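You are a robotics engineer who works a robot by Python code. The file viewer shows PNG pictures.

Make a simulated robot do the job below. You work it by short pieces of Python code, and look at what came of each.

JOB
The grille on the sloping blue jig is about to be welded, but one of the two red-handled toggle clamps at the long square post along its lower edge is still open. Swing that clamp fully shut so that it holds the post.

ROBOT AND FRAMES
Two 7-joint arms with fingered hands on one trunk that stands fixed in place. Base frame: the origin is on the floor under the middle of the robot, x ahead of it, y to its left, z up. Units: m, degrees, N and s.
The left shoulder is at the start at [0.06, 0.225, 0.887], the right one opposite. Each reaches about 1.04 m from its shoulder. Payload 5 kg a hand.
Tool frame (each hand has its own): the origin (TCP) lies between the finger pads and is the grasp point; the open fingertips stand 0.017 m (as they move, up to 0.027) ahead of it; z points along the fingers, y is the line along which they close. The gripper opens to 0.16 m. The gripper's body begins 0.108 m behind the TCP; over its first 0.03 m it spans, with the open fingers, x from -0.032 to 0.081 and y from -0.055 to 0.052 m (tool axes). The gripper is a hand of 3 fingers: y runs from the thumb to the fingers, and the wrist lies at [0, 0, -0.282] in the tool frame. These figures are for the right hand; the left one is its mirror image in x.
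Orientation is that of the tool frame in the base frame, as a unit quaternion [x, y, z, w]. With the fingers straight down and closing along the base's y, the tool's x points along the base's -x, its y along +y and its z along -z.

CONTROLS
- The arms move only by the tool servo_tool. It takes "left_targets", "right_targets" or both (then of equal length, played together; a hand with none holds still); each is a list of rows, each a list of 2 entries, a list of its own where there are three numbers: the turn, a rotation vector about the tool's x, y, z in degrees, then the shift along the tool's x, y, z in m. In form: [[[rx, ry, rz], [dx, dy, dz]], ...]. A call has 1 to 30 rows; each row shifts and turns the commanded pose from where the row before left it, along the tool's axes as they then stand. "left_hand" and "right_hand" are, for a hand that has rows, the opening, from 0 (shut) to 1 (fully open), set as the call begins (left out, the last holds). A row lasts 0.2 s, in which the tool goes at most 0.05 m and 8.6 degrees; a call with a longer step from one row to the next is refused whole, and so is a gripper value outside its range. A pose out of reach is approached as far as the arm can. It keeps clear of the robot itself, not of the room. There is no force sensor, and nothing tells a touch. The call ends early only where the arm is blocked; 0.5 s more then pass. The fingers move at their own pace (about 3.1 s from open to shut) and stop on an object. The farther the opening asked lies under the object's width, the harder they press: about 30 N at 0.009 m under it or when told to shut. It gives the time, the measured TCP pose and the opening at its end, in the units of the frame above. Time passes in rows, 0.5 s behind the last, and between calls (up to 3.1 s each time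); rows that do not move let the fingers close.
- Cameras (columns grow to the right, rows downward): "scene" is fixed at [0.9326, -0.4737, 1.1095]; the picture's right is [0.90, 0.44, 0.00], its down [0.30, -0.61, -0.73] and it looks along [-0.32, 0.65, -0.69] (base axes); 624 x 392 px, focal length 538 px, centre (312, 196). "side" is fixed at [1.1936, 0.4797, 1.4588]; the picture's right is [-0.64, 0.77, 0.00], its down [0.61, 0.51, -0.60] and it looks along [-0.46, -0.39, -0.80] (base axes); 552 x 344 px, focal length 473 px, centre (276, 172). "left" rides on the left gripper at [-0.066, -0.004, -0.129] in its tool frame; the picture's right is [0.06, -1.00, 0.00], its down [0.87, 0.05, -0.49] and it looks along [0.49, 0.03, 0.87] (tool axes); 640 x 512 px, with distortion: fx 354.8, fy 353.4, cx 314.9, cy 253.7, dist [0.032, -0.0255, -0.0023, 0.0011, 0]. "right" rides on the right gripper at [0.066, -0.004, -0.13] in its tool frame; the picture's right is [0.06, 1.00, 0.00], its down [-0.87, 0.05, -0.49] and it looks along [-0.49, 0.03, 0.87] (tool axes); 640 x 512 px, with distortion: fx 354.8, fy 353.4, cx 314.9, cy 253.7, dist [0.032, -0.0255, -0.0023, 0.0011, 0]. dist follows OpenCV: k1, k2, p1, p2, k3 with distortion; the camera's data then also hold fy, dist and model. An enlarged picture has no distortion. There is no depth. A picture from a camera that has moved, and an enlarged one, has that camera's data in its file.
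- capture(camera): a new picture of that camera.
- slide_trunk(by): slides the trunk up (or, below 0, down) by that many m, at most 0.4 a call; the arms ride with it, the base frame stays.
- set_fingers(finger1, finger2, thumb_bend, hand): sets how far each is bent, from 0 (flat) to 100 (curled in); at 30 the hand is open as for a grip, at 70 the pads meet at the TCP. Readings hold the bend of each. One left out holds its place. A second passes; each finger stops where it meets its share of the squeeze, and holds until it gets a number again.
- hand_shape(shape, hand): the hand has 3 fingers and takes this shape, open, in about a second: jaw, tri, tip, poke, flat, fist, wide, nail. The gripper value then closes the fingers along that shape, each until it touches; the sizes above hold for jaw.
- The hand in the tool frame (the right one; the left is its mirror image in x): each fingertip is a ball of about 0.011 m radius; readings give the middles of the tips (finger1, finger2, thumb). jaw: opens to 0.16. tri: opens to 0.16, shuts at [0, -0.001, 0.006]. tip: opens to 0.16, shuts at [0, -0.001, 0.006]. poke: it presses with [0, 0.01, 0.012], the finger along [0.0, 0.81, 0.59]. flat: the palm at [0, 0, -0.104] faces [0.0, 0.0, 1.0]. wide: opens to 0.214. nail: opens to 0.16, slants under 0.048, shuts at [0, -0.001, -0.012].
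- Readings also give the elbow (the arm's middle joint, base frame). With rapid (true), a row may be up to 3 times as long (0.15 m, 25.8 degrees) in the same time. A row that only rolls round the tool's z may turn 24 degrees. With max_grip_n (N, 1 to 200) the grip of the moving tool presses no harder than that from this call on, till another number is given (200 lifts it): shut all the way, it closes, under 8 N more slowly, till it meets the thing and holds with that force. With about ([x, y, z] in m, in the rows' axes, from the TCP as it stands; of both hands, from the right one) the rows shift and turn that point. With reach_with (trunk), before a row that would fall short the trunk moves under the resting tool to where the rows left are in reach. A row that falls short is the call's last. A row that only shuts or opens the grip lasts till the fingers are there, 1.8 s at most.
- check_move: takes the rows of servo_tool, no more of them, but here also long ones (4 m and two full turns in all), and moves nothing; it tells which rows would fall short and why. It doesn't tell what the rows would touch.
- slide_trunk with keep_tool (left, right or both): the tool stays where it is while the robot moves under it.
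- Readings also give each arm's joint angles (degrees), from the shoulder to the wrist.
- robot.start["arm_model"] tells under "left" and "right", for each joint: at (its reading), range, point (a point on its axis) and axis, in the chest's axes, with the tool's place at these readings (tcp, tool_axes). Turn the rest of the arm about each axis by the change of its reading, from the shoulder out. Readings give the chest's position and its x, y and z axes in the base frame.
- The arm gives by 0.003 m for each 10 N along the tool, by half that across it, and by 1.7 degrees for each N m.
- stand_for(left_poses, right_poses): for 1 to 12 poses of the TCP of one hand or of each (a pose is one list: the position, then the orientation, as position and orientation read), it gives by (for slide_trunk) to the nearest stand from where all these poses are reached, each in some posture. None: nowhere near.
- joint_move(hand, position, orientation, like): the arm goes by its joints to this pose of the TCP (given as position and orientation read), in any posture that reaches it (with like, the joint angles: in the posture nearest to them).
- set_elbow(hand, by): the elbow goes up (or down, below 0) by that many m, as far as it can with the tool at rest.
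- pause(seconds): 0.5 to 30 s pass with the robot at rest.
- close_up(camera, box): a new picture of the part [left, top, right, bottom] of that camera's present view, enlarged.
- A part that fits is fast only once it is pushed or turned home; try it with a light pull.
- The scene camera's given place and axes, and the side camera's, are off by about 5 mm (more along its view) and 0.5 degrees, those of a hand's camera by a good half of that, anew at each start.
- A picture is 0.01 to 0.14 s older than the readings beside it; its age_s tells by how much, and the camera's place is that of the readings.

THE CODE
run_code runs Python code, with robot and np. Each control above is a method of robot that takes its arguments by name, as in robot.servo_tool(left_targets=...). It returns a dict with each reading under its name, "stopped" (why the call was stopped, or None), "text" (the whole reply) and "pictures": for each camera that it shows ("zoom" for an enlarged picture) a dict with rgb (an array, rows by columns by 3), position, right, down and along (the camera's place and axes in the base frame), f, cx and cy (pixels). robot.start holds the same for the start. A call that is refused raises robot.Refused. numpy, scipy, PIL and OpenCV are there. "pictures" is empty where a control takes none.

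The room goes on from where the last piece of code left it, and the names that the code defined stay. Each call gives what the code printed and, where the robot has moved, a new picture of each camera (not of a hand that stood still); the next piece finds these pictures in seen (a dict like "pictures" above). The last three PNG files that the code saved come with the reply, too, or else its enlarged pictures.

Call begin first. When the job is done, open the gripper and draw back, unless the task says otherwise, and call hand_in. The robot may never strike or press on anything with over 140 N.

Request:
begin()

```text
The code runs in /workdir/runs/start0.
time_s: 0.0
left_position: [0.6727, 0.3005, 0.6677]
left_orientation: [0.0, 1.0, 0.0, 0.0]
left_width: 0.1601
left_shape: jaw
left_bend: [30.0, 30.0, 30.0]
left_fingertips: [[-0.0154, 0.0907, 0.0062], [0.0146, 0.0902, 0.0061], [-0.0002, -0.0918, 0.005]]
left_joint angles: [-1.4, 44.3, -9.8, 82.4, -33.3, 62.0, 77.7]
left_elbow: [0.368, 0.313, 1.1286]
right_position: [0.6858, -0.27, 0.6151]
right_orientation: [0.0, 1.0, -0.001, 0.0]
right_width: 0.1599
right_shape: jaw
right_bend: [30.0, 30.0, 30.0]
right_fingertips: [[0.0148, 0.0897, 0.0074], [-0.0155, 0.0899, 0.0067], [-0.0004, -0.0922, 0.0045]]
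right_joint angles: [-2.1, 50.6, -9.4, 80.6, -32.3, 57.2, -97.8]
right_elbow: [0.3947, -0.2965, 1.1019]
trunk travel left (down, up): [-0.275, 0.315]
chest position: [0.0003, 0.0007, 0.8871]
chest axes: [[1.0, -0.0002, -0.0001], [0.0002, 1.0, 0.0], [0.0001, 0.0, 1.0]]
at 0 s; pictures: scene, right, left, side
```

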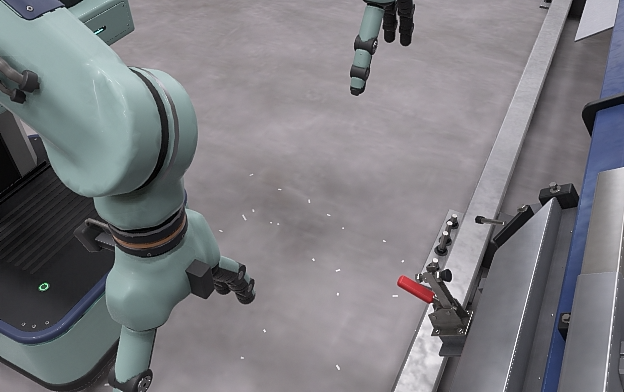

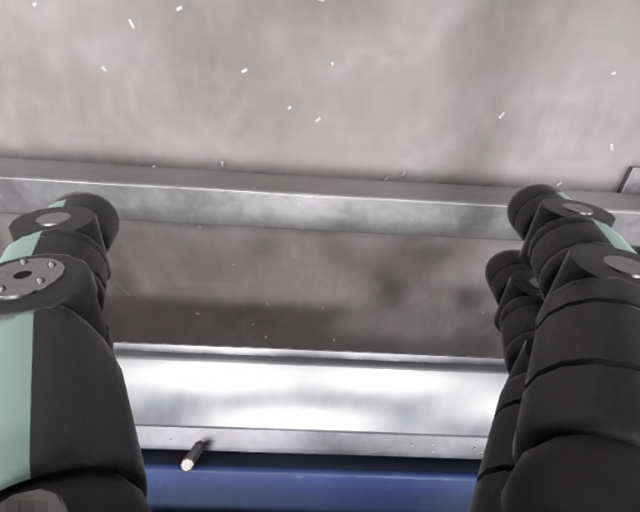

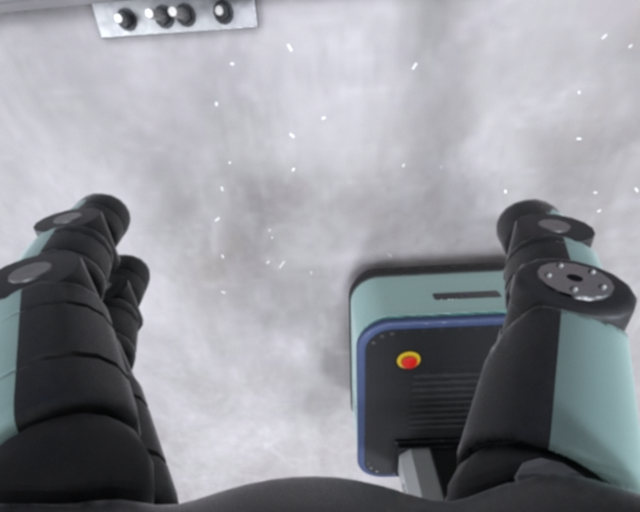

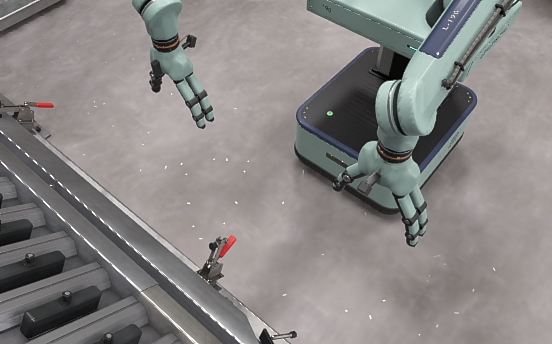

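```python
from PIL import Image
print(robot.start.keys())
for k,v in robot.start['pictures'].items():
    print(k,{a:b for a,b in v.items() if a!='rgb'})
def zoom(cam,box,name):
    r=robot.close_up(camera=cam,box=box)
    p=r['pictures']['zoom']
    Image.fromarray(p['rgb']).save(name)
    print(name,p['rgb'].shape,{a:b for a,b in p.items() if a!='rgb'})
    return p
z1=zoom('scene',[380,240,500,370],'z1.png')
z2=zoom('side',[175,220,265,300],'z2.png')
z3=zoom('side',[0,80,80,140],'z3.png')
```

```text
dict_keys(['stopped', 'text', 'time_s', 'left_position', 'left_orientation', 'left_width', 'left_shape', 'left_bend', 'left_fingertips', 'left_joint angles', 'left_elbow', 'right_position', 'right_orientation', 'right_width', 'right_shape', 'right_bend', 'right_fingertips', 'right_joint angles', 'right_elbow', 'trunk travel left (down, up)', 'chest position', 'chest axes', 'pictures', 'arm_model'])
scene {'position': array([ 0.9326, -0.4737,  1.1095]), 'right': array([0.8959, 0.4442, 0.    ]), 'down': array([ 0.3043, -0.6137, -0.7285]), 'along': array([-0.3236,  0.6527, -0.685 ]), 'f': 538.5, 'cx': 312.0, 'cy': 196.0, 'age_s': 0.035}
right {'position': array([ 0.6197, -0.2757,  0.7455]), 'right': array([-6.150e-02,  9.981e-01, -2.000e-04]), 'down': array([0.8693, 0.0536, 0.4913]), 'along': array([ 0.4904,  0.0299, -0.871 ]), 'f': 354.8, 'cx': 314.9, 'cy': 253.7, 'fy': 353.4, 'dist': array([ 0.032 , -0.0255, -0.0023,  0.0011,  0.    ]), 'model': 'radial', 'age_s': 0.039}
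left {'position': array([0.7386, 0.2961, 0.7957]), 'right': array([-0.0627, -0.998 , -0.    ]), 'down': array([-0.8688,  0.0546,  0.4922]), 'along': array([-0.4912,  0.0308, -0.8705]), 'f': 354.8, 'cx': 314.9, 'cy': 253.7, 'fy': 353.4, 'dist': array([ 0.032 , -0.0255, -0.0023,  0.0011,  0.    ]), 'model': 'radial', 'age_s': 0.027}
side {'position': array([1.1936, 0.4797, 1.4588]), 'right': array([-0.6408,  0.7677,  0.    ]), 'down': array([ 0.6117,  0.5106, -0.6043]), 'along': array([-0.4639, -0.3872, -0.7968]), 'f': 472.6, 'cx': 276.0, 'cy': 172.0, 'age_s': 0.016}
z1.png (392, 624, 3) {'position': array([ 0.9326, -0.4737,  1.1095]), 'right': array([0.8959, 0.4442, 0.    ]), 'down': array([ 0.3043, -0.6137, -0.7285]), 'along': array([-0.3236,  0.6527, -0.685 ]), 'f': 1623.8, 'cx': -74.0, 'cy': -132.7, 'age_s': 0.035}
z2.png (344, 552, 3) {'position': array([1.1936, 0.4797, 1.4588]), 'right': array([-0.6408,  0.7677,  0.    ]), 'down': array([ 0.6117,  0.5106, -0.6043]), 'along': array([-0.4639, -0.3872, -0.7968]), 'f': 2032.0, 'cx': 516.8, 'cy': -206.4, 'age_s': 0.016}
z3.png (344, 552, 3) {'position': array([1.1936, 0.4797, 1.4588]), 'right': array([-0.6408,  0.7677,  0.    ]), 'down': array([ 0.6117,  0.5106, -0.6043]), 'along': array([-0.4639, -0.3872, -0.7968]), 'f': 2709.4, 'cx': 1582.4, 'cy': 527.5, 'age_s': 0.016}
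at 0 s; pictures: z1.png, z2.png, z3.png
```

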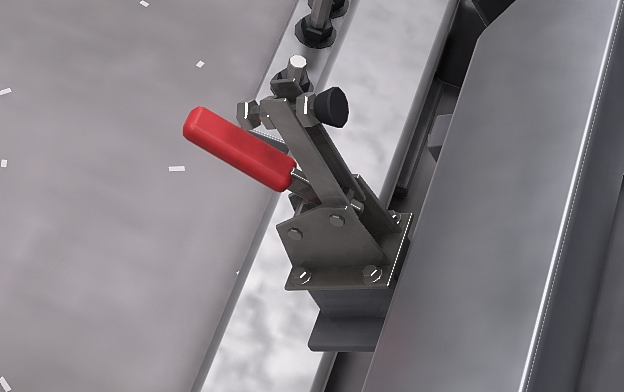

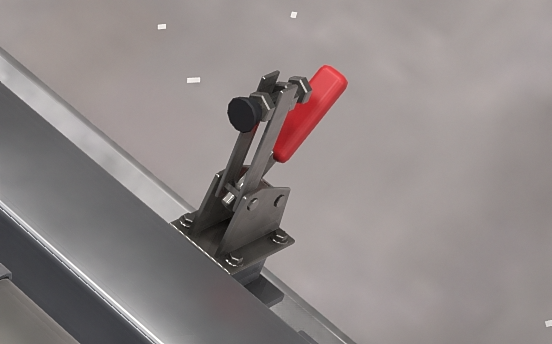

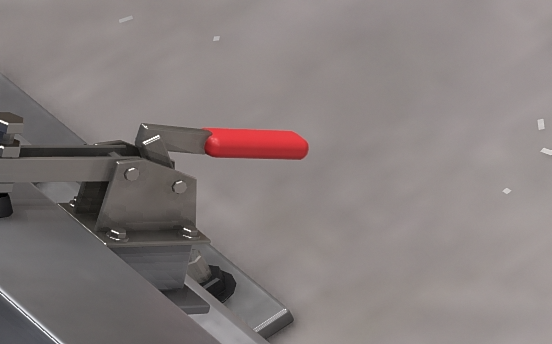

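```python
def ray(p,u,v):
    d=p['along']+p['right']*(u-p['cx'])/p['f']+p['down']*(v-p['cy'])/p.get('fy',p['f'])
    return np.array(p['position']),d/np.linalg.norm(d)
def tri(*obs):
    A=np.zeros((3,3));b=np.zeros(3);rs=[]
    for p,u,v in obs:
        o,d=ray(p,u,v);M=np.eye(3)-np.outer(d,d);A+=M;b+=M@o;rs.append((o,M))
    x=np.linalg.solve(A,b)
    return x,[round(float(np.linalg.norm(M@(x-o))),4) for o,M in rs]
def proj(p,x):
    d=np.array(x)-p['position'];z=d@p['along']
    return np.array([p['cx']+p['f']*(d@p['right'])/z,p['cy']+p.get('fy',p['f'])*(d@p['down'])/z])
np.set_printoptions(precision=4,suppress=True)
print('tip',tri((z1,194,121),(z2,333,76)))
print('hbase',tri((z1,286,178),(z2,278,152)))
print('pad',tri((z1,338,107),(z2,241,115)))
print('bolt',tri((z1,248,113),(z2,301,89)))
a=zoom('scene',[390,255,480,345],'z1.png')
b=zoom('side',[185,228,245,290],'z2.png')
c=zoom('side',[0,90,60,135],'z3.png')
for n in ['z1','z2','z3']:
    im=Image.open(n+'.png');im.resize((im.width*2,im.height*2),Image.LANCZOS).save(n+'.png')
```

```text
tip (array([0.8282, 0.041 , 0.4569]), [0.0003, 0.0003])
hbase (array([0.8775, 0.0422, 0.4387]), [0.0008, 0.0008])
pad (array([0.8938, 0.0408, 0.505 ]), [0.0004, 0.0004])
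bolt (array([0.853 , 0.0418, 0.4768]), [0.0001, 0.0001])
z1.png (392, 624, 3) {'position': array([ 0.9326, -0.4737,  1.1095]), 'right': array([0.8959, 0.4442, 0.    ]), 'down': array([ 0.3043, -0.6137, -0.7285]), 'along': array([-0.3236,  0.6527, -0.685 ]), 'f': 2345.5, 'cx': -223.7, 'cy': -257.0, 'age_s': 0.035}
z2.png (344, 552, 3) {'position': array([1.1936, 0.4797, 1.4588]), 'right': array([-0.6408,  0.7677,  0.    ]), 'down': array([ 0.6117,  0.5106, -0.6043]), 'along': array([-0.4639, -0.3872, -0.7968]), 'f': 2622.0, 'cx': 614.5, 'cy': -310.7, 'age_s': 0.016}
z3.png (344, 552, 3) {'position': array([1.1936, 0.4797, 1.4588]), 'right': array([-0.6408,  0.7677,  0.    ]), 'down': array([ 0.6117,  0.5106, -0.6043]), 'along': array([-0.4639, -0.3872, -0.7968]), 'f': 3612.5, 'cx': 2109.9, 'cy': 626.8, 'age_s': 0.016}
at 0 s; pictures: z1.png, z2.png, z3.png
```

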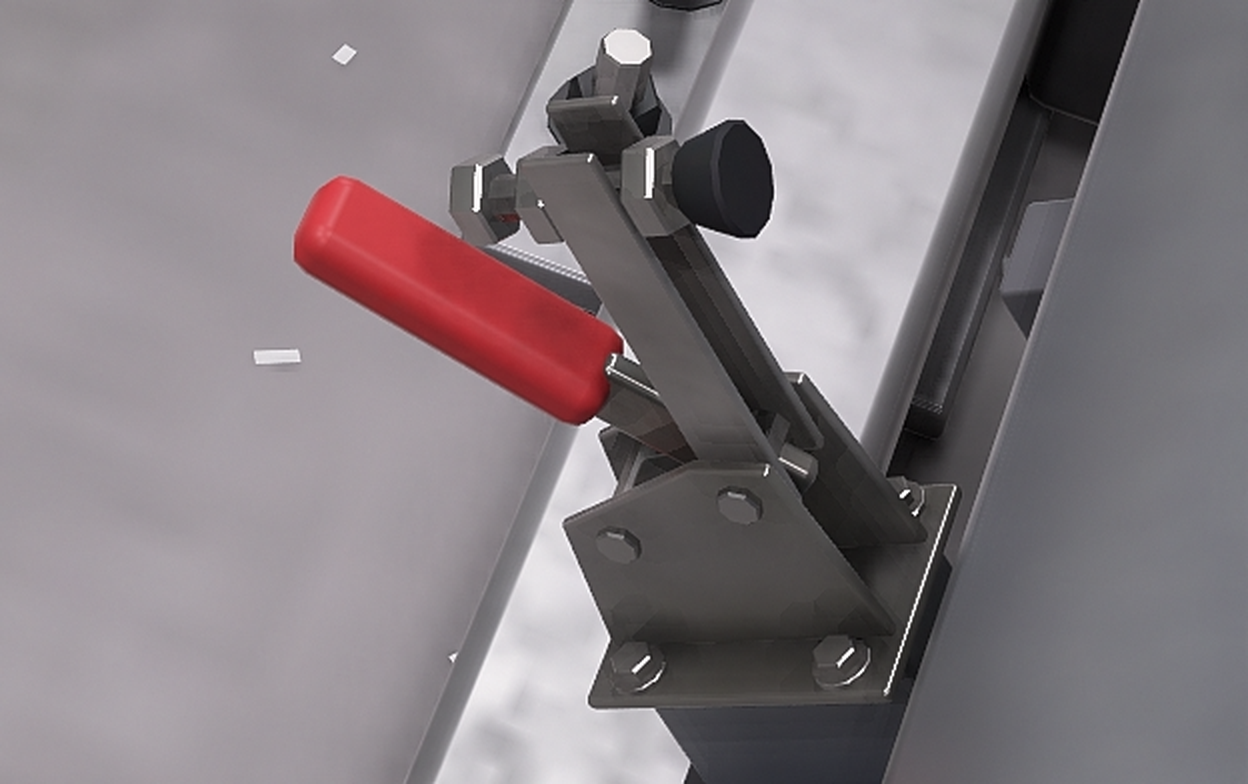

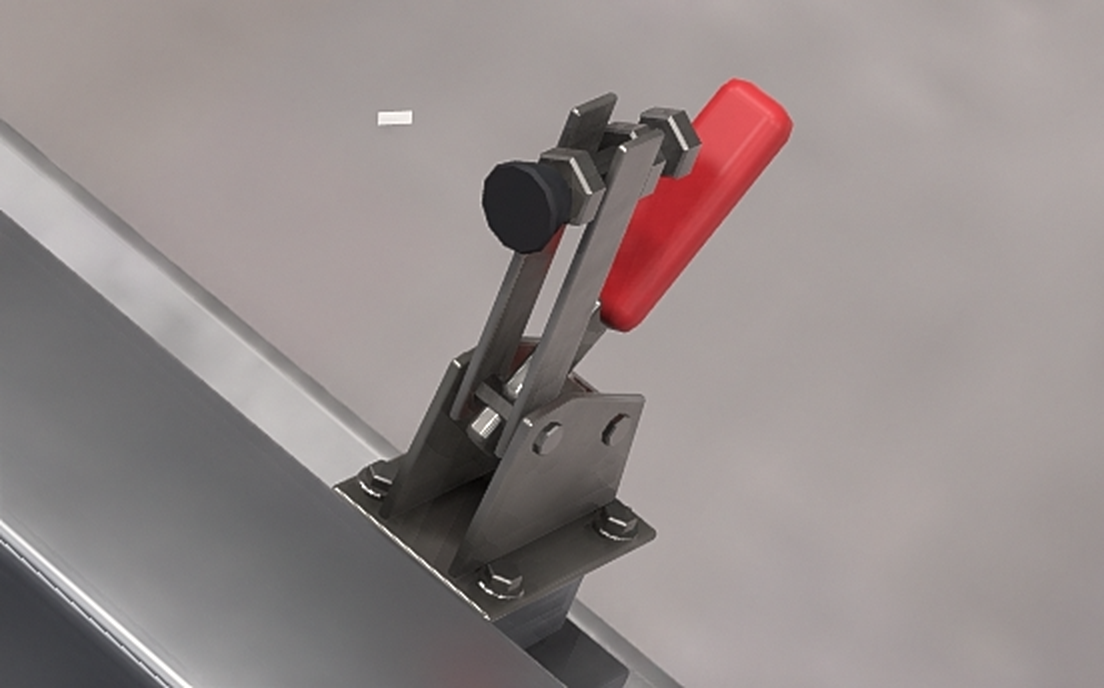

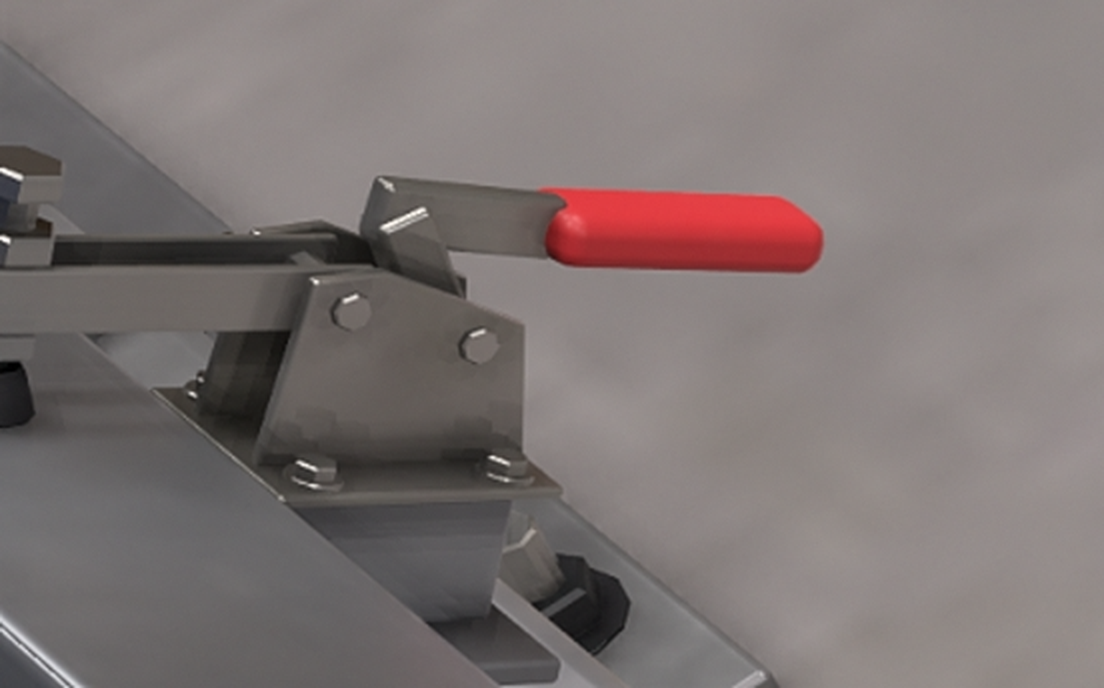

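```python
h=lambda p,u,v:(p,u/2,v/2)
F1=tri(h(a,888,700),h(b,333,487));F2=tri(h(a,960,487),h(b,489,620))
print(F1,F2)
def onplane(o_,p0,n):
    o,d=ray(*o_);t=((np.array(p0)-o)@n)/(d@n);return o+t*d
ey=F2[0]-F1[0];print(ey,np.linalg.norm(ey))
ey=np.array([0,1.,0])
print('rear -y',onplane(h(a,590,705),F1[0],ey))
print('rear +y',onplane(h(b,655,537),F2[0],ey))
yc=(F1[0][1]+F2[0][1])/2
for dy in [0.012,0.015,0.018]:
    print(dy,'A',onplane(h(a,740,505),[0,yc-dy,0],ey),onplane(h(b,547,438),[0,yc+dy,0],ey))
    print(dy,'B',onplane(h(a,618,545),[0,yc-dy,0],ey),onplane(h(b,617,430),[0,yc+dy,0],ey))
print('tip',tri(h(a,318,215),h(b,762,100)))
print('pad',tri(h(a,742,178),h(b,518,206)))
print('post edge',tri(h(a,742,178),h(b,518,206)))
```

```text
(array([0.9404, 0.0175, 0.4179]), [0.0003, 0.0003]) (array([0.9407, 0.0649, 0.4185]), [0.0002, 0.0002])
[0.0003 0.0474 0.0006] 0.04741487207321078
rear -y [0.8941 0.0175 0.3833]
rear +y [0.8943 0.0649 0.3824]
0.012 A [0.9081 0.0292 0.4383] [0.9081 0.0532 0.438 ]
0.012 B [0.8905 0.0292 0.4149] [0.8901 0.0532 0.4133]
0.015 A [0.9083 0.0262 0.4423] [0.9101 0.0562 0.4452]
0.015 B [0.8908 0.0262 0.419 ] [0.8922 0.0562 0.4206]
0.018 A [0.9084 0.0232 0.4463] [0.9121 0.0592 0.4524]
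0.018 B [0.891  0.0232 0.4232] [0.8944 0.0592 0.428 ]
tip (array([0.8263, 0.0411, 0.4571]), [0.0, 0.0])
pad (array([0.8935, 0.0407, 0.5053]), [0.0003, 0.0003])
post edge (array([0.8935, 0.0407, 0.5053]), [0.0003, 0.0003])
at 0 s; pictures: none, as the robot has not moved
```

```python
O=(F1[0]+F2[0])/2
s_=np.array([0.8,0,0.6]);n_=np.array([-0.6,0,0.8])
def sn(x,O=O): d=x-O; return np.array([d@s_,d[1],d@n_])
for nm,uv in [('front+y',(287,502)),('front-y',(153,390)),('rear+y',(562,495))]:
    x=onplane(h(c,*uv),O,n_);print(nm,x,sn(x))
f1=onplane(h(c,287,502),O,n_);f2=onplane(h(c,153,390),O,n_);O2=(f1+f2)/2
print(O2)
for nm,uv,dy in [('A',(351,312),0.012),('B',(478,345),0.012),('tip',(812,235),0),('hbase',(552,225),0),('hfront',(385,185),0.003),('link top',(405,220),0.006),('link top',(405,220),0.003)]:
    x=onplane(h(c,*uv),O2+[0,dy,0],ey);print(nm,x,sn(x,O2))
for nm,x in [('A',np.array([.9081,.041,.4382])),('B',np.array([.8903,.041,.414])),('tip',tri(h(a,318,215),h(b,762,100))[0]),('hb',tri(h(a,600,385),h(b,612,305))[0])]:
    print(nm,sn(x))
```

```text
front+y [ 0.9401 -0.7375  0.4178] [-0.0006 -0.7788  0.    ]
front-y [ 0.9403 -0.7849  0.418 ] [-0.0003 -0.8261  0.    ]
rear+y [ 0.8951 -0.7359  0.384 ] [-0.0569 -0.7772  0.    ]
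[ 0.9402 -0.7612  0.4179]
A [ 0.9087 -0.7492  0.4385] [-0.0129  0.012   0.0354]
B [ 0.8911 -0.7492  0.4155] [-0.0407  0.012   0.0275]
tip [ 0.819  -0.7612  0.3836] [-0.1175  0.      0.0453]
hbase [ 0.864  -0.7612  0.4207] [-0.0593  0.      0.048 ]
hfront [ 0.8888 -0.7582  0.4524] [-0.0204  0.003   0.0585]
link top [ 0.8896 -0.7552  0.4454] [-0.024   0.006   0.0523]
link top [ 0.8889 -0.7582  0.4429] [-0.0261  0.003   0.0508]
A [-0.0139 -0.0002  0.0355]
B [-0.0427 -0.0002  0.0268]
tip [-0.0681 -0.0002  0.0997]
hb [-0.0372  0.0012  0.054 ]
at 0 s; pictures: none, as the robot has not moved
```

```python
from scipy.spatial.transform import Rotation as Rot
r=robot.hand_shape(shape='poke',hand='left');print(r['text'])
def Rt(tilt,roll=0):
    # tool z tilted forward from straight down by tilt; roll about tool z
    return Rot.from_euler('y',-tilt,degrees=True)*Rot.from_quat([0,1,0,0])*Rot.from_euler('z',roll,degrees=True)
print(Rt(35).as_matrix())
for roll in [0,90,-90]:
  for t in [20,35]:
    q=list(Rt(t,roll).as_quat())
    poses=[[0.80,0.041,0.53]+q,[0.835,0.041,0.47]+q,[0.82,0.041,0.39]+q]
    print(roll,t,robot.stand_for(left_poses=poses)['text'])
zz=zoom('side',[320,130,450,260],'z1.png')
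```

```text
time_s: 1.6
left_position: [0.6727, 0.3006, 0.6677]
left_orientation: [0.0, 1.0, 0.0, 0.0]
left_width: 0.0
left_shape: poke
left_bend: [70.0, 70.0, 100.0]
left_fingertips: [[-0.015, 0.0243, -0.0191], [0.0151, 0.0239, -0.0191], [0.0, 0.0306, -0.0158]]
left_joint angles: [-1.4, 44.3, -9.8, 82.4, -33.3, 62.0, 77.8]
left_elbow: [0.368, 0.313, 1.1286]
right_position: [0.6859, -0.2699, 0.615]
right_orientation: [0.0, 1.0, -0.001, 0.0]
right_width: 0.1599
right_shape: jaw
right_bend: [30.0, 30.0, 30.0]
right_fingertips: [[0.0148, 0.0897, 0.0074], [-0.0155, 0.0899, 0.0067], [-0.0004, -0.0922, 0.0045]]
right_joint angles: [-2.1, 50.6, -9.4, 80.6, -32.3, 57.2, -97.8]
right_elbow: [0.3947, -0.2965, 1.1019]
trunk travel left (down, up): [-0.275, 0.315]
chest position: [0.0003, 0.0007, 0.8871]
chest axes: [[1.0, 0.0, -0.0001], [0.0, 1.0, 0.0], [0.0001, 0.0, 1.0]]
[[-0.8192  0.      0.5736]
 [ 0.      1.      0.    ]
 [-0.5736  0.     -0.8192]]
0 20 by: -0.1
0 35 by: -0.2
90 20 by: -0.1
90 35 by: -0.2
-90 20 by: -0.1
-90 35 by: -0.2
z1.png (344, 552, 3) {'position': array([1.1936, 0.4797, 1.4588]), 'right': array([-0.6408,  0.7677,  0.    ]), 'down': array([ 0.6117,  0.5106, -0.6043]), 'along': array([-0.4639, -0.3872, -0.7968]), 'f': 1250.5, 'cx': -12.4, 'cy': 111.1, 'age_s': 0.044}
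at 2 s; pictures: scene, left, side, z1.png
```

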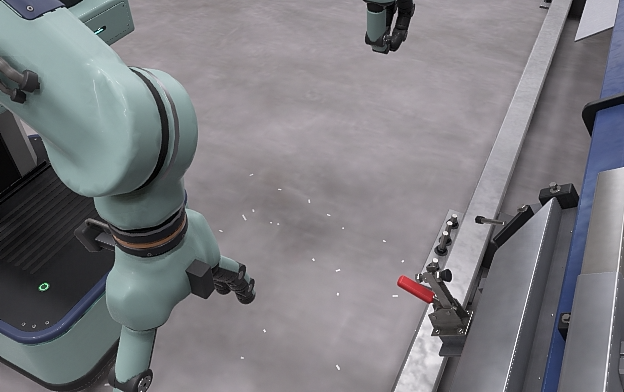

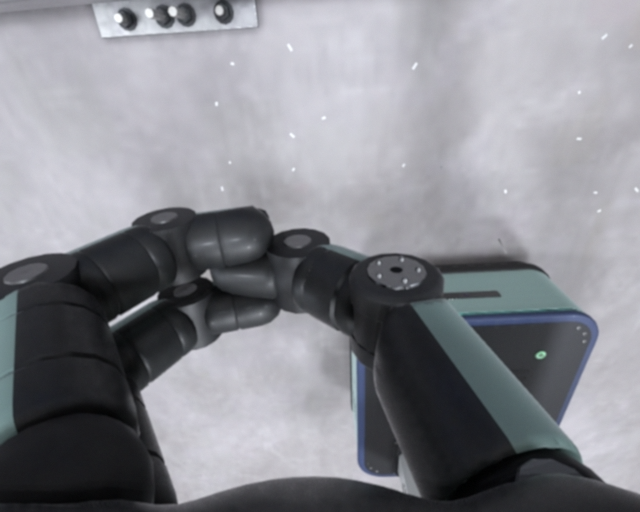

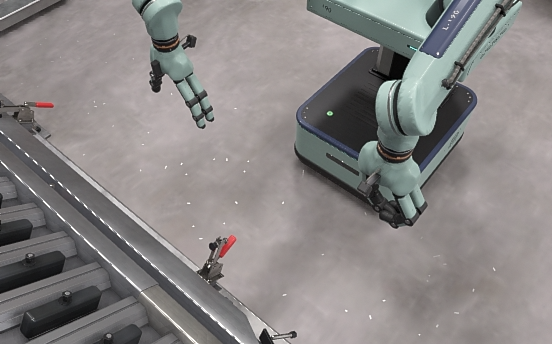

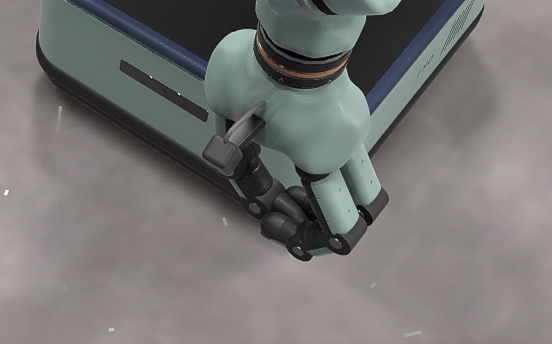

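```python
r=robot.pause(seconds=2)
print({k:r[k] for k in r if k.startswith('left')})
zz=zoom('side',[320,130,450,260],'z1.png')
zz=zoom('scene',[330,0,450,80],'z2.png')
```

```text
{'left_position': [0.6727, 0.3006, 0.6677], 'left_orientation': [0.0, 1.0, 0.0, 0.0], 'left_width': 0.0, 'left_shape': 'poke', 'left_bend': [70.0, 70.0, 100.0], 'left_fingertips': [[-0.0155, 0.0246, -0.0229], [0.0146, 0.0256, -0.0229], [0.0003, 0.031, -0.0196]], 'left_joint angles': [-1.4, 44.3, -9.8, 82.4, -33.3, 62.0, 77.7], 'left_elbow': [0.368, 0.313, 1.1286]}
z1.png (344, 552, 3) {'position': array([1.1936, 0.4797, 1.4588]), 'right': array([-0.6408,  0.7677,  0.    ]), 'down': array([ 0.6117,  0.5106, -0.6043]), 'along': array([-0.4639, -0.3872, -0.7968]), 'f': 1250.5, 'cx': -12.4, 'cy': 111.1, 'age_s': 0.038}
z2.png (392, 624, 3) {'position': array([ 0.9326, -0.4737,  1.1095]), 'right': array([0.8959, 0.4442, 0.    ]), 'down': array([ 0.3043, -0.6137, -0.7285]), 'along': array([-0.3236,  0.6527, -0.685 ]), 'f': 2638.7, 'cx': -70.2, 'cy': 960.4, 'age_s': 0.024}
at 4 s; pictures: scene, side, z1.png, z2.png
```

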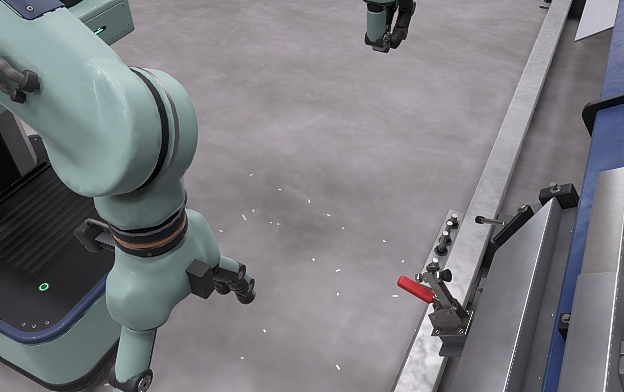

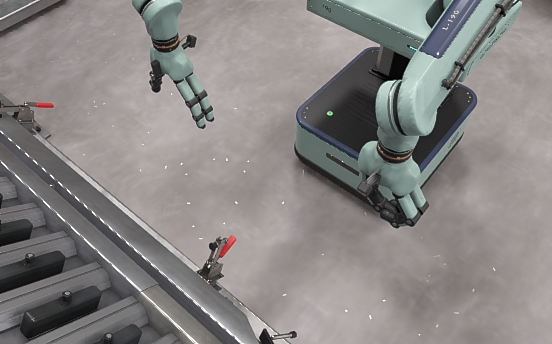

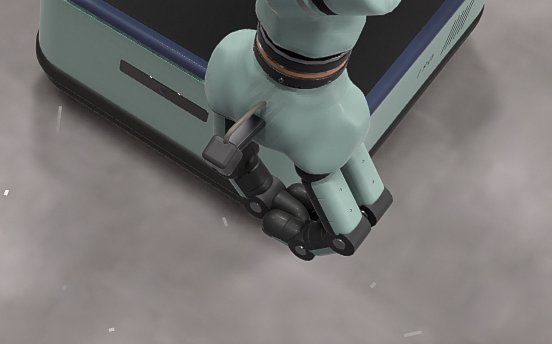

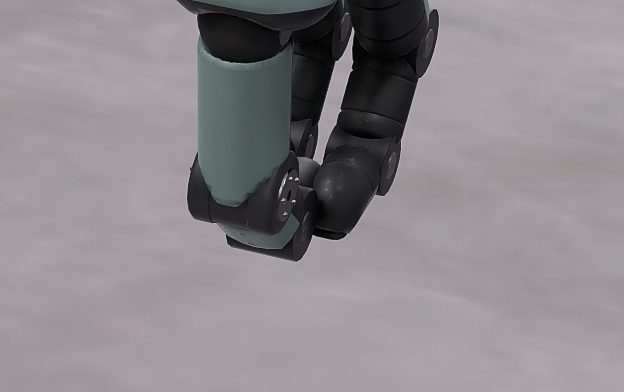

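```python
def L(r): print({k:r[k] for k in r if k.startswith('left') and k not in ('left_elbow',)}, r['stopped'])
r=robot.hand_shape(shape='jaw',hand='left');r=robot.pause(seconds=1.5);L(r)
r=robot.hand_shape(shape='flat',hand='left');r=robot.pause(seconds=1.5);L(r)
zz=zoom('side',[320,130,450,260],'z1.png')
Image.fromarray(robot.capture(camera='left')['pictures']['left']['rgb']).save('z2.png')
r=robot.hand_shape(shape='jaw',hand='left')
r=robot.servo_tool(left_targets=[[[0,0,0],[0,0,0]]]*3,left_hand=0);r=robot.pause(seconds=2);L(r)
zz=zoom('side',[320,130,450,260],'z3.png')
```

```text
{'left_position': [0.6727, 0.3006, 0.6676], 'left_orientation': [0.0, 1.0, 0.0, 0.0], 'left_width': 0.1595, 'left_shape': 'jaw', 'left_bend': [30.0, 30.0, 30.0], 'left_fingertips': [[-0.015, 0.0913, 0.0071], [0.015, 0.091, 0.0058], [0.0004, -0.0921, 0.0045]], 'left_joint angles': [-1.4, 44.3, -9.8, 82.4, -33.3, 62.0, 77.7]} None
{'left_position': [0.6727, 0.3006, 0.6677], 'left_orientation': [0.0, 1.0, 0.0, 0.0], 'left_width': 0.0002, 'left_shape': 'flat', 'left_bend': [54.0, 54.0, 19.0], 'left_fingertips': [[-0.015, 0.0333, 0.0206], [0.0146, 0.0328, 0.0206], [0.0001, 0.0256, 0.0017]], 'left_joint angles': [-1.4, 44.3, -9.8, 82.4, -33.3, 62.0, 77.7]} None
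z1.png (344, 552, 3) {'position': array([1.1936, 0.4797, 1.4588]), 'right': array([-0.6408,  0.7677,  0.    ]), 'down': array([ 0.6117,  0.5106, -0.6043]), 'along': array([-0.4639, -0.3872, -0.7968]), 'f': 1250.5, 'cx': -12.4, 'cy': 111.1, 'age_s': 0.023}
{'left_position': [0.6727, 0.3006, 0.6677], 'left_orientation': [0.0, 1.0, 0.0, 0.0], 'left_width': 0.0, 'left_shape': 'jaw', 'left_bend': [73.0, 73.0, 73.0], 'left_fingertips': [[-0.0147, 0.0027, 0.0039], [0.0157, 0.002, 0.0043], [0.0006, -0.0062, 0.0023]], 'left_joint angles': [-1.4, 44.3, -9.8, 82.4, -33.3, 62.0, 77.7]} None
z3.png (344, 552, 3) {'position': array([1.1936, 0.4797, 1.4588]), 'right': array([-0.6408,  0.7677,  0.    ]), 'down': array([ 0.6117,  0.5106, -0.6043]), 'along': array([-0.4639, -0.3872, -0.7968]), 'f': 1250.5, 'cx': -12.4, 'cy': 111.1, 'age_s': 0.045}
at 17 s; pictures: scene, side, z1.png, z2.png, z3.png
```

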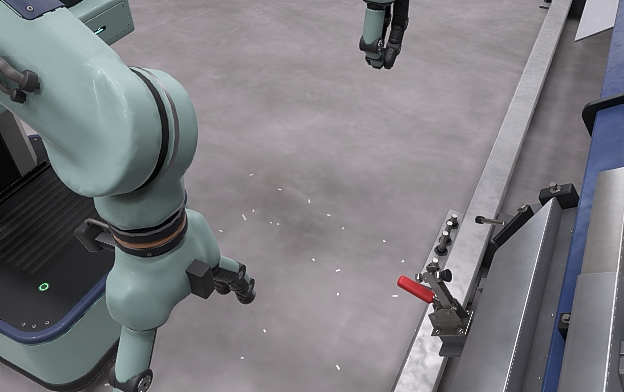

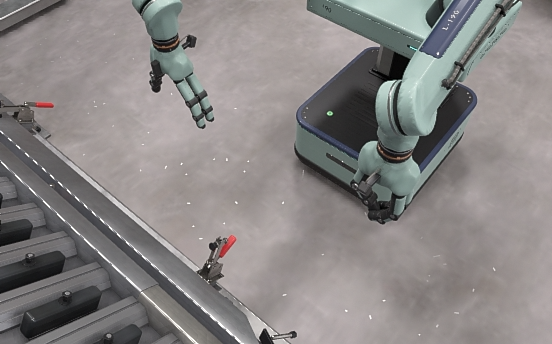

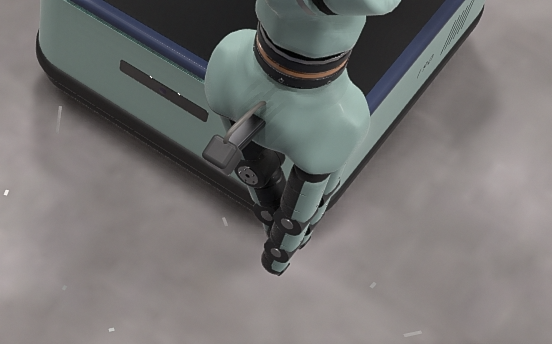

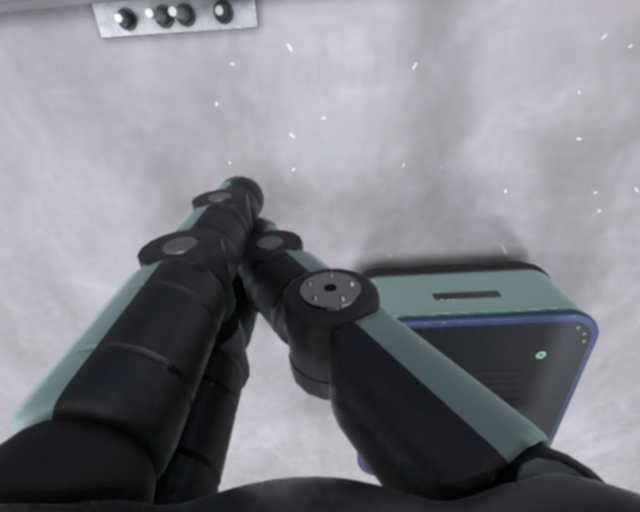

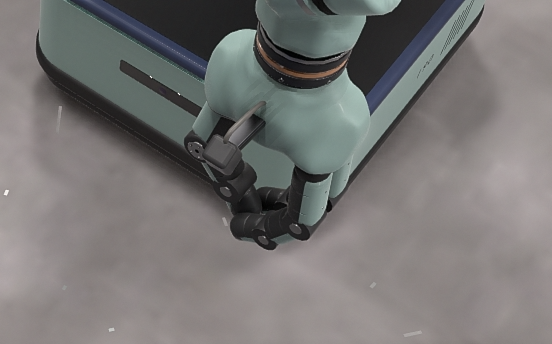

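```python
r=robot.hand_shape(shape='jaw',hand='left');r=robot.pause(seconds=1)
r=robot.hand_shape(shape='flat',hand='left');r=robot.pause(seconds=1);L(r)
r=robot.slide_trunk(by=-0.12);L(r)
cmd={'left':(np.array(r['left_position']),Rot.from_quat(r['left_orientation'])),'right':(np.array(r['right_position']),Rot.from_quat(r['right_orientation']))}
def rows_to(start,poses,dmax=0.025,amax=6):
    p,R=start;rows=[]
    for P,Q in poses:
        P=np.array(P,float);rv=(R.inv()*Q).as_rotvec()
        n=int(max(1,np.ceil(np.linalg.norm(P-p)/dmax),np.ceil(np.degrees(np.linalg.norm(rv))/amax)))
        dp=(P-p)/n
        for i in range(n):
            rows.append([[float(v) for v in np.degrees(rv/n)],[float(v) for v in R.inv().apply(dp)]])
            R=R*Rot.from_rotvec(rv/n);p=p+dp
    return rows,(p,R)
def go(poses,hand='left',dmax=0.025,amax=6,**kw):
    rows,end=rows_to(cmd[hand],poses,dmax,amax)
    for i in range(0,len(rows),30):
        r=robot.servo_tool(**{hand+'_targets':rows[i:i+30]},**kw)
        if r['stopped']: print('STOPPED',r['stopped'],r['text']);break
    cmd[hand]=end
    e=np.array(r[hand+'_position'])-end[0]
    print('pos',r[hand+'_position'],'err',e,'ang err',np.degrees((Rot.from_quat(r[hand+'_orientation'])*end[1].inv()).as_rotvec()))
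    return r
TIP=np.array([0,0.033,0.0206])
RW=Rt(35,90);print(RW.as_matrix())
def at(tip,R=RW): return (np.array(tip)-R.apply(TIP),R)
rows,_=rows_to(cmd['left'],[at([0.77,0.041,0.54])])
print(len(rows),robot.check_move(left_targets=rows)['text'])
```

```text
{'left_position': [0.6727, 0.3006, 0.6677], 'left_orientation': [0.0, 1.0, 0.0, 0.0], 'left_width': 0.0002, 'left_shape': 'flat', 'left_bend': [55.0, 55.0, 19.0], 'left_fingertips': [[-0.015, 0.0295, 0.0191], [0.0151, 0.0298, 0.0199], [0.0001, 0.024, 0.0036]], 'left_joint angles': [-1.4, 44.3, -9.8, 82.4, -33.3, 62.0, 77.7]} None
{'left_position': [0.6721, 0.3009, 0.5466], 'left_orientation': [0.0, 1.0, 0.0, 0.0], 'left_width': 0.0002, 'left_shape': 'flat', 'left_bend': [55.0, 55.0, 19.0], 'left_fingertips': [[-0.015, 0.0295, 0.0191], [0.0151, 0.0298, 0.0199], [0.0, 0.025, 0.0034]], 'left_joint angles': [-1.3, 44.5, -9.7, 82.4, -33.3, 61.8, 77.8]} None
[[-0.      0.8192  0.5736]
 [ 1.      0.      0.    ]
 [-0.      0.5736 -0.8192]]
16 every row is in reach
left fingertips at the last pose, as now bent (base frame): [[0.767, 0.026, 0.54], [0.767, 0.056, 0.54], [0.754, 0.041, 0.551]]
at 23 s; pictures: scene, right, left, side
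```

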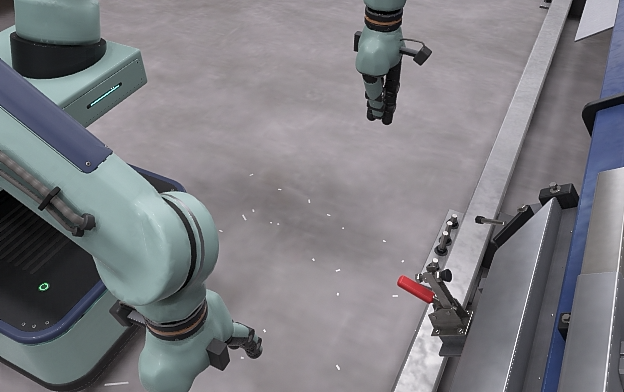

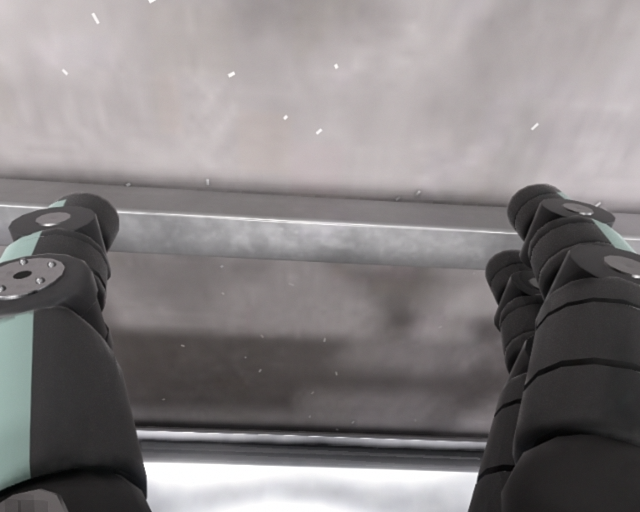

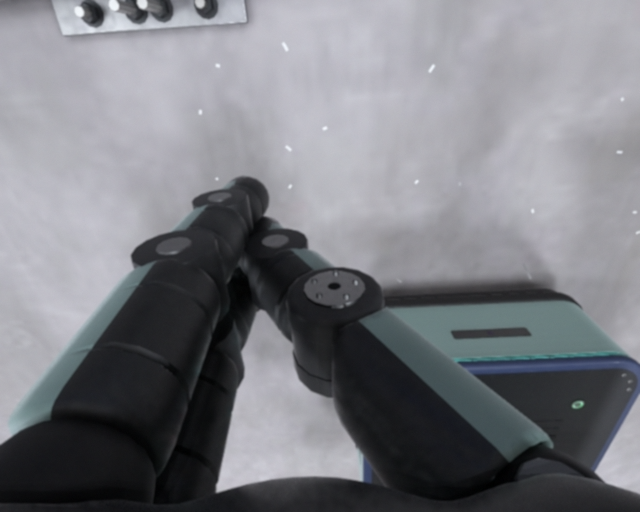

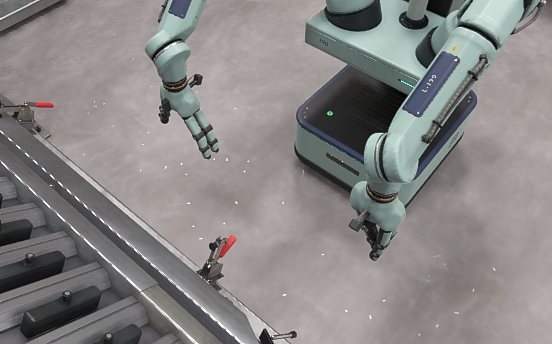

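```python
TIP=np.array([0,0.030,0.0198])
r=go([at([0.78,0.041,0.53])]);L(r)
B=np.array([0.8905,0.041,0.4145])
def arc(rel,deg):  # rel: point relative to B in the open state; turn by deg toward shut
    return B+Rot.from_euler('y',-deg,degrees=True).apply(rel)
hd=np.array([-0.94,0,0.342]);hn=np.array([0.342,0,0.94])
tipo=np.array([0.8263,0.041,0.4571])
rel=tipo-0.010*hd+0.014*hn-B
print([arc(rel,d) for d in (0,20,40,58,65)])
rows,_=rows_to(cmd['left'],[at(arc(rel,d)) for d in (-15,0,20,40,58,68)])
print(robot.check_move(left_targets=rows)['text'])
```

```text
pos [0.7425, 0.0401, 0.5297] err [-0.0016 -0.0009  0.0007] ang err [0.1587 0.0261 0.3049]
{'left_position': [0.7425, 0.0401, 0.5297], 'left_orientation': [0.673, 0.676, 0.214, 0.211], 'left_width': 0.0002, 'left_shape': 'flat', 'left_bend': [55.0, 55.0, 19.0], 'left_fingertips': [[-0.015, 0.0295, 0.0191], [0.0151, 0.0298, 0.0199], [0.0, 0.025, 0.0034]], 'left_joint angles': [-36.0, 55.0, -25.0, 98.4, -75.6, 12.2, 86.3], "left joints allow a turn about the tool's z of": [260.0, -230.0]} None
[array([0.8405, 0.041 , 0.4668]), array([0.8256, 0.041 , 0.4466]), array([0.8185, 0.041 , 0.4224]), array([0.8196, 0.041 , 0.3998]), array([0.8219, 0.041 , 0.3913])]
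every row is in reach
left fingertips at the last pose, as now bent (base frame): [[0.824, 0.026, 0.388], [0.824, 0.056, 0.388], [0.81, 0.041, 0.399]]
at 27 s; pictures: scene, left, side
```

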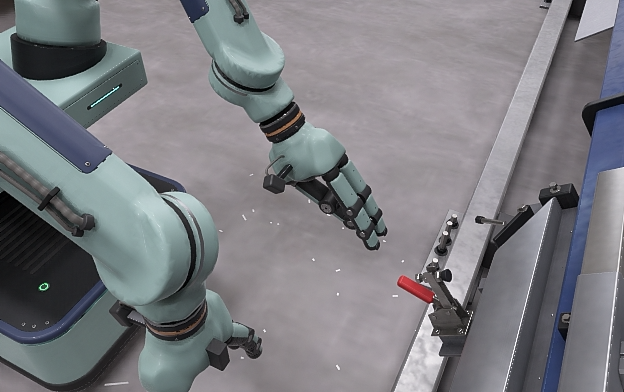

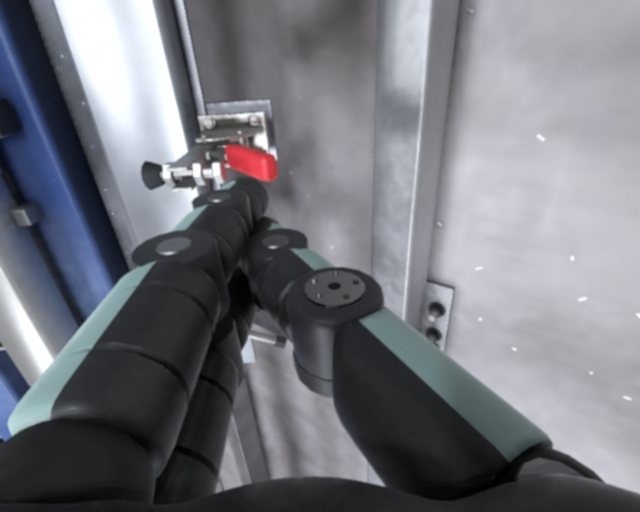

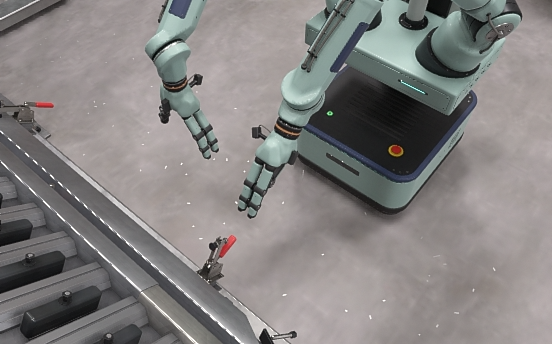

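```python
from PIL import ImageDraw
def tips(r,hand='left'):
    R=Rot.from_quat(r[hand+'_orientation']);return np.array(r[hand+'_position'])+R.apply(r[hand+'_fingertips'])
def view(cam,center,half,name,marks=(),S=2):
    base=robot.start['pictures'][cam] if cam in('scene','side') else robot.capture(camera=cam)['pictures'][cam]
    u,v=proj(base,center);H,W=base['rgb'].shape[:2];hw=half*W/H
    box=[int(max(0,u-hw)),int(max(0,v-half)),int(min(W,u+hw)),int(min(H,v+half))]
    p=robot.close_up(camera=cam,box=box)['pictures']['zoom']
    im=Image.fromarray(p['rgb']);im=im.resize((im.width*S,im.height*S),Image.LANCZOS);d=ImageDraw.Draw(im)
    for x,rad in marks:
        uu,vv=proj(p,x)*S;rr=S*p['f']*rad/((np.array(x)-p['position'])@p['along'])
        d.ellipse([uu-rr,vv-rr,uu+rr,vv+rr],outline=(0,255,0))
    im.save(name);return p
T=tips(r);print(T)
m=[(t,0.011) for t in T]+[(tipo,0.001),(B,0.001)]
pa=view('scene',[0.82,0.041,0.49],55,'z1.png',m)
pb=view('side',[0.82,0.041,0.49],45,'z2.png',m)
pc=view('left',[0.84,0.041,0.47],70,'z3.png',m)
```

```text
[[0.7777 0.0253 0.5309]
 [0.7782 0.0554 0.5305]
 [0.7649 0.0402 0.5412]]
at 27 s; pictures: z1.png, z2.png, z3.png
```

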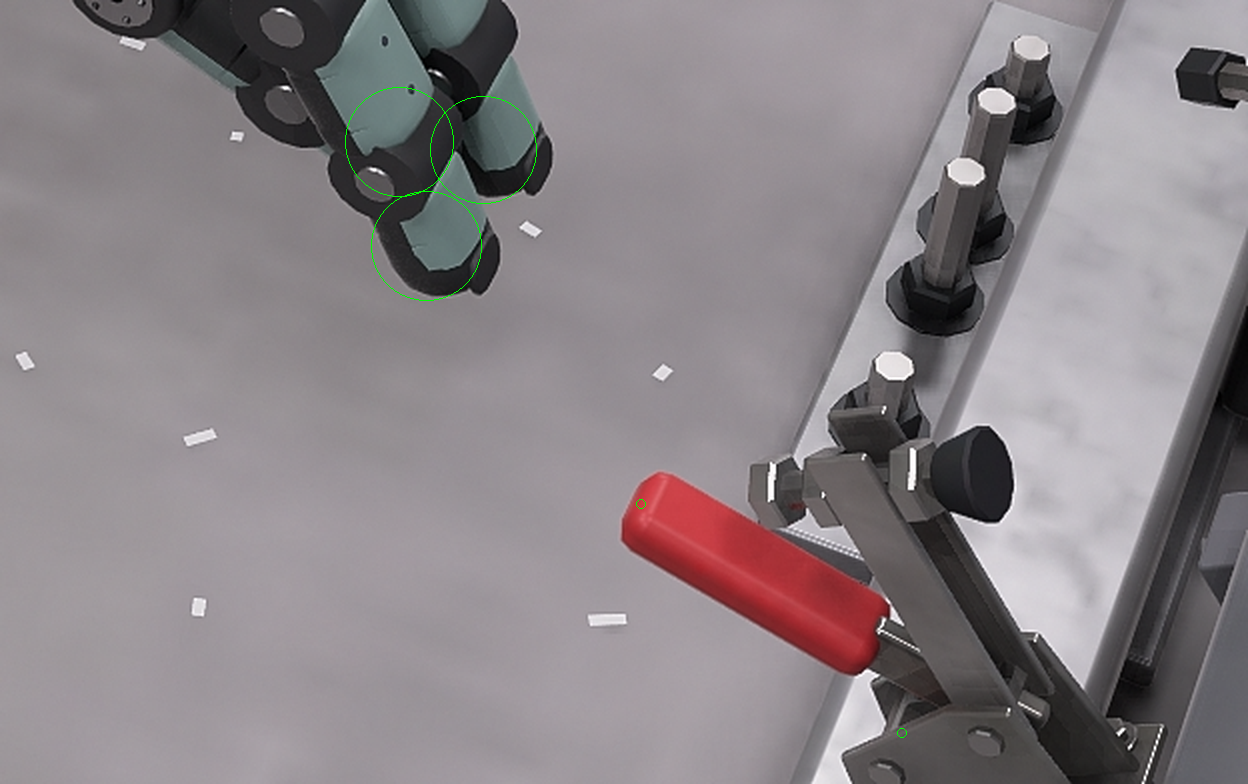

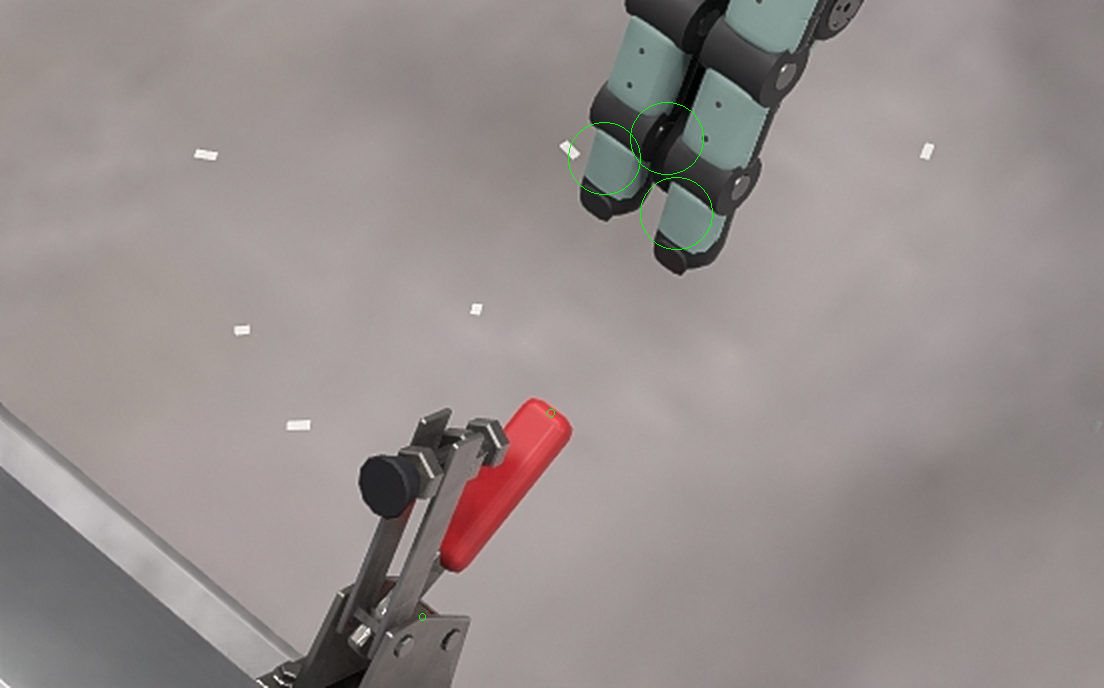

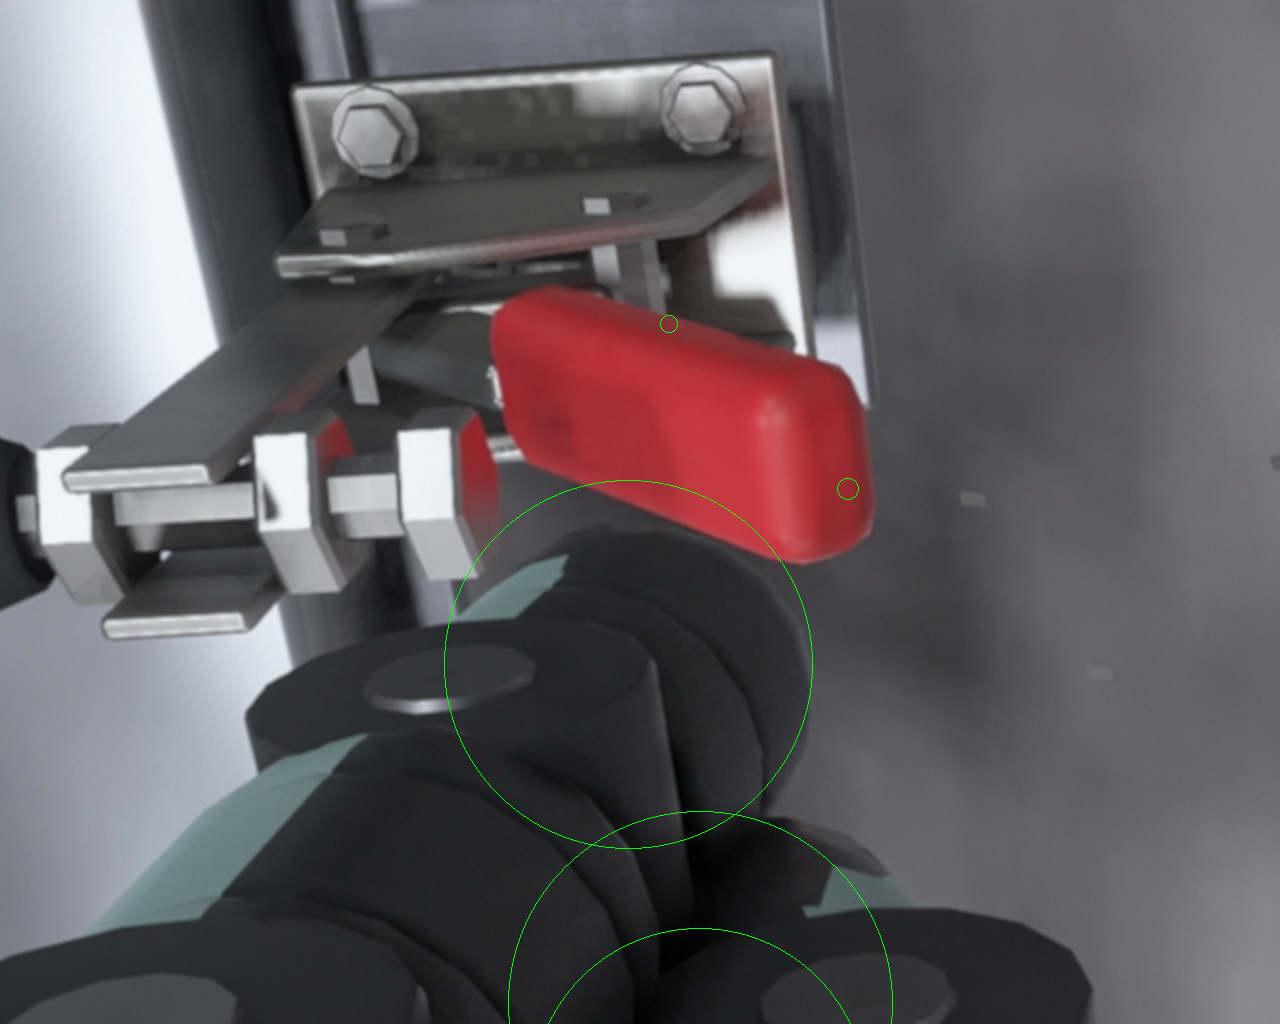

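```python
t1=tri(h(pa,436,243),h(pb,615,182));t2=tri(h(pa,490,145),h(pb,690,236))
print(t1,t2,t1[0]-T[0],t2[0]-T[1])
off=-((t1[0]-T[0])+(t2[0]-T[1]))/2
print('off',off, 'handle tip',tipo+off, proj(pc,tipo+off)*2)
print(tri(h(pa,641,504),h(pb,552,413),h(pc,835,462)))
```

```text
(array([0.7787, 0.0311, 0.5256]), [0.001, 0.001]) (array([0.7785, 0.0616, 0.5255]), [0.0009, 0.0009]) [ 0.001   0.0058 -0.0053] [ 0.0003  0.0062 -0.005 ]
off [-0.0006 -0.006   0.0052] handle tip [0.8257 0.035  0.4623] [808.0426 439.6941]
(array([0.8266, 0.0401, 0.4574]), [0.0006, 0.0013, 0.0017])
at 27 s; pictures: none, as the robot has not moved
```

```python
B=np.array([0.8905,0.041,0.4145])+off;tipo_c=tipo+off;B[1]=tipo_c[1]=0.0355
def look(r,half=45):
    T=tips(r);print('tips',T)
    m=[(t-off,0.011) for t in T[:2]]
    c=(T[0]+T[1])/2*0.5+0.5*np.array([0.89,0.04,0.45])
    pa=view('scene',c,half,'z1.png',m);pb=view('side',c,half*0.75,'z2.png',m);pc=view('left',(T[0]+T[1])/2,110,'z3.png',[],S=1)
    return pa,pb,pc
r=go([at([0.812,0.0355,0.505]),at([0.827,0.0355,0.486])],dmax=0.012)
pa,pb,pc=look(r)
```

```text
pos [0.792, 0.0345, 0.4853] err [ 0.0009 -0.001   0.0003] ang err [0.11   0.0261 0.4594]
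tips [[0.8272 0.0198 0.4865]
 [0.8277 0.0499 0.4861]
 [0.8144 0.0347 0.4968]]
at 29 s; pictures: scene, left, side, z1.png, z2.png, z3.png
```

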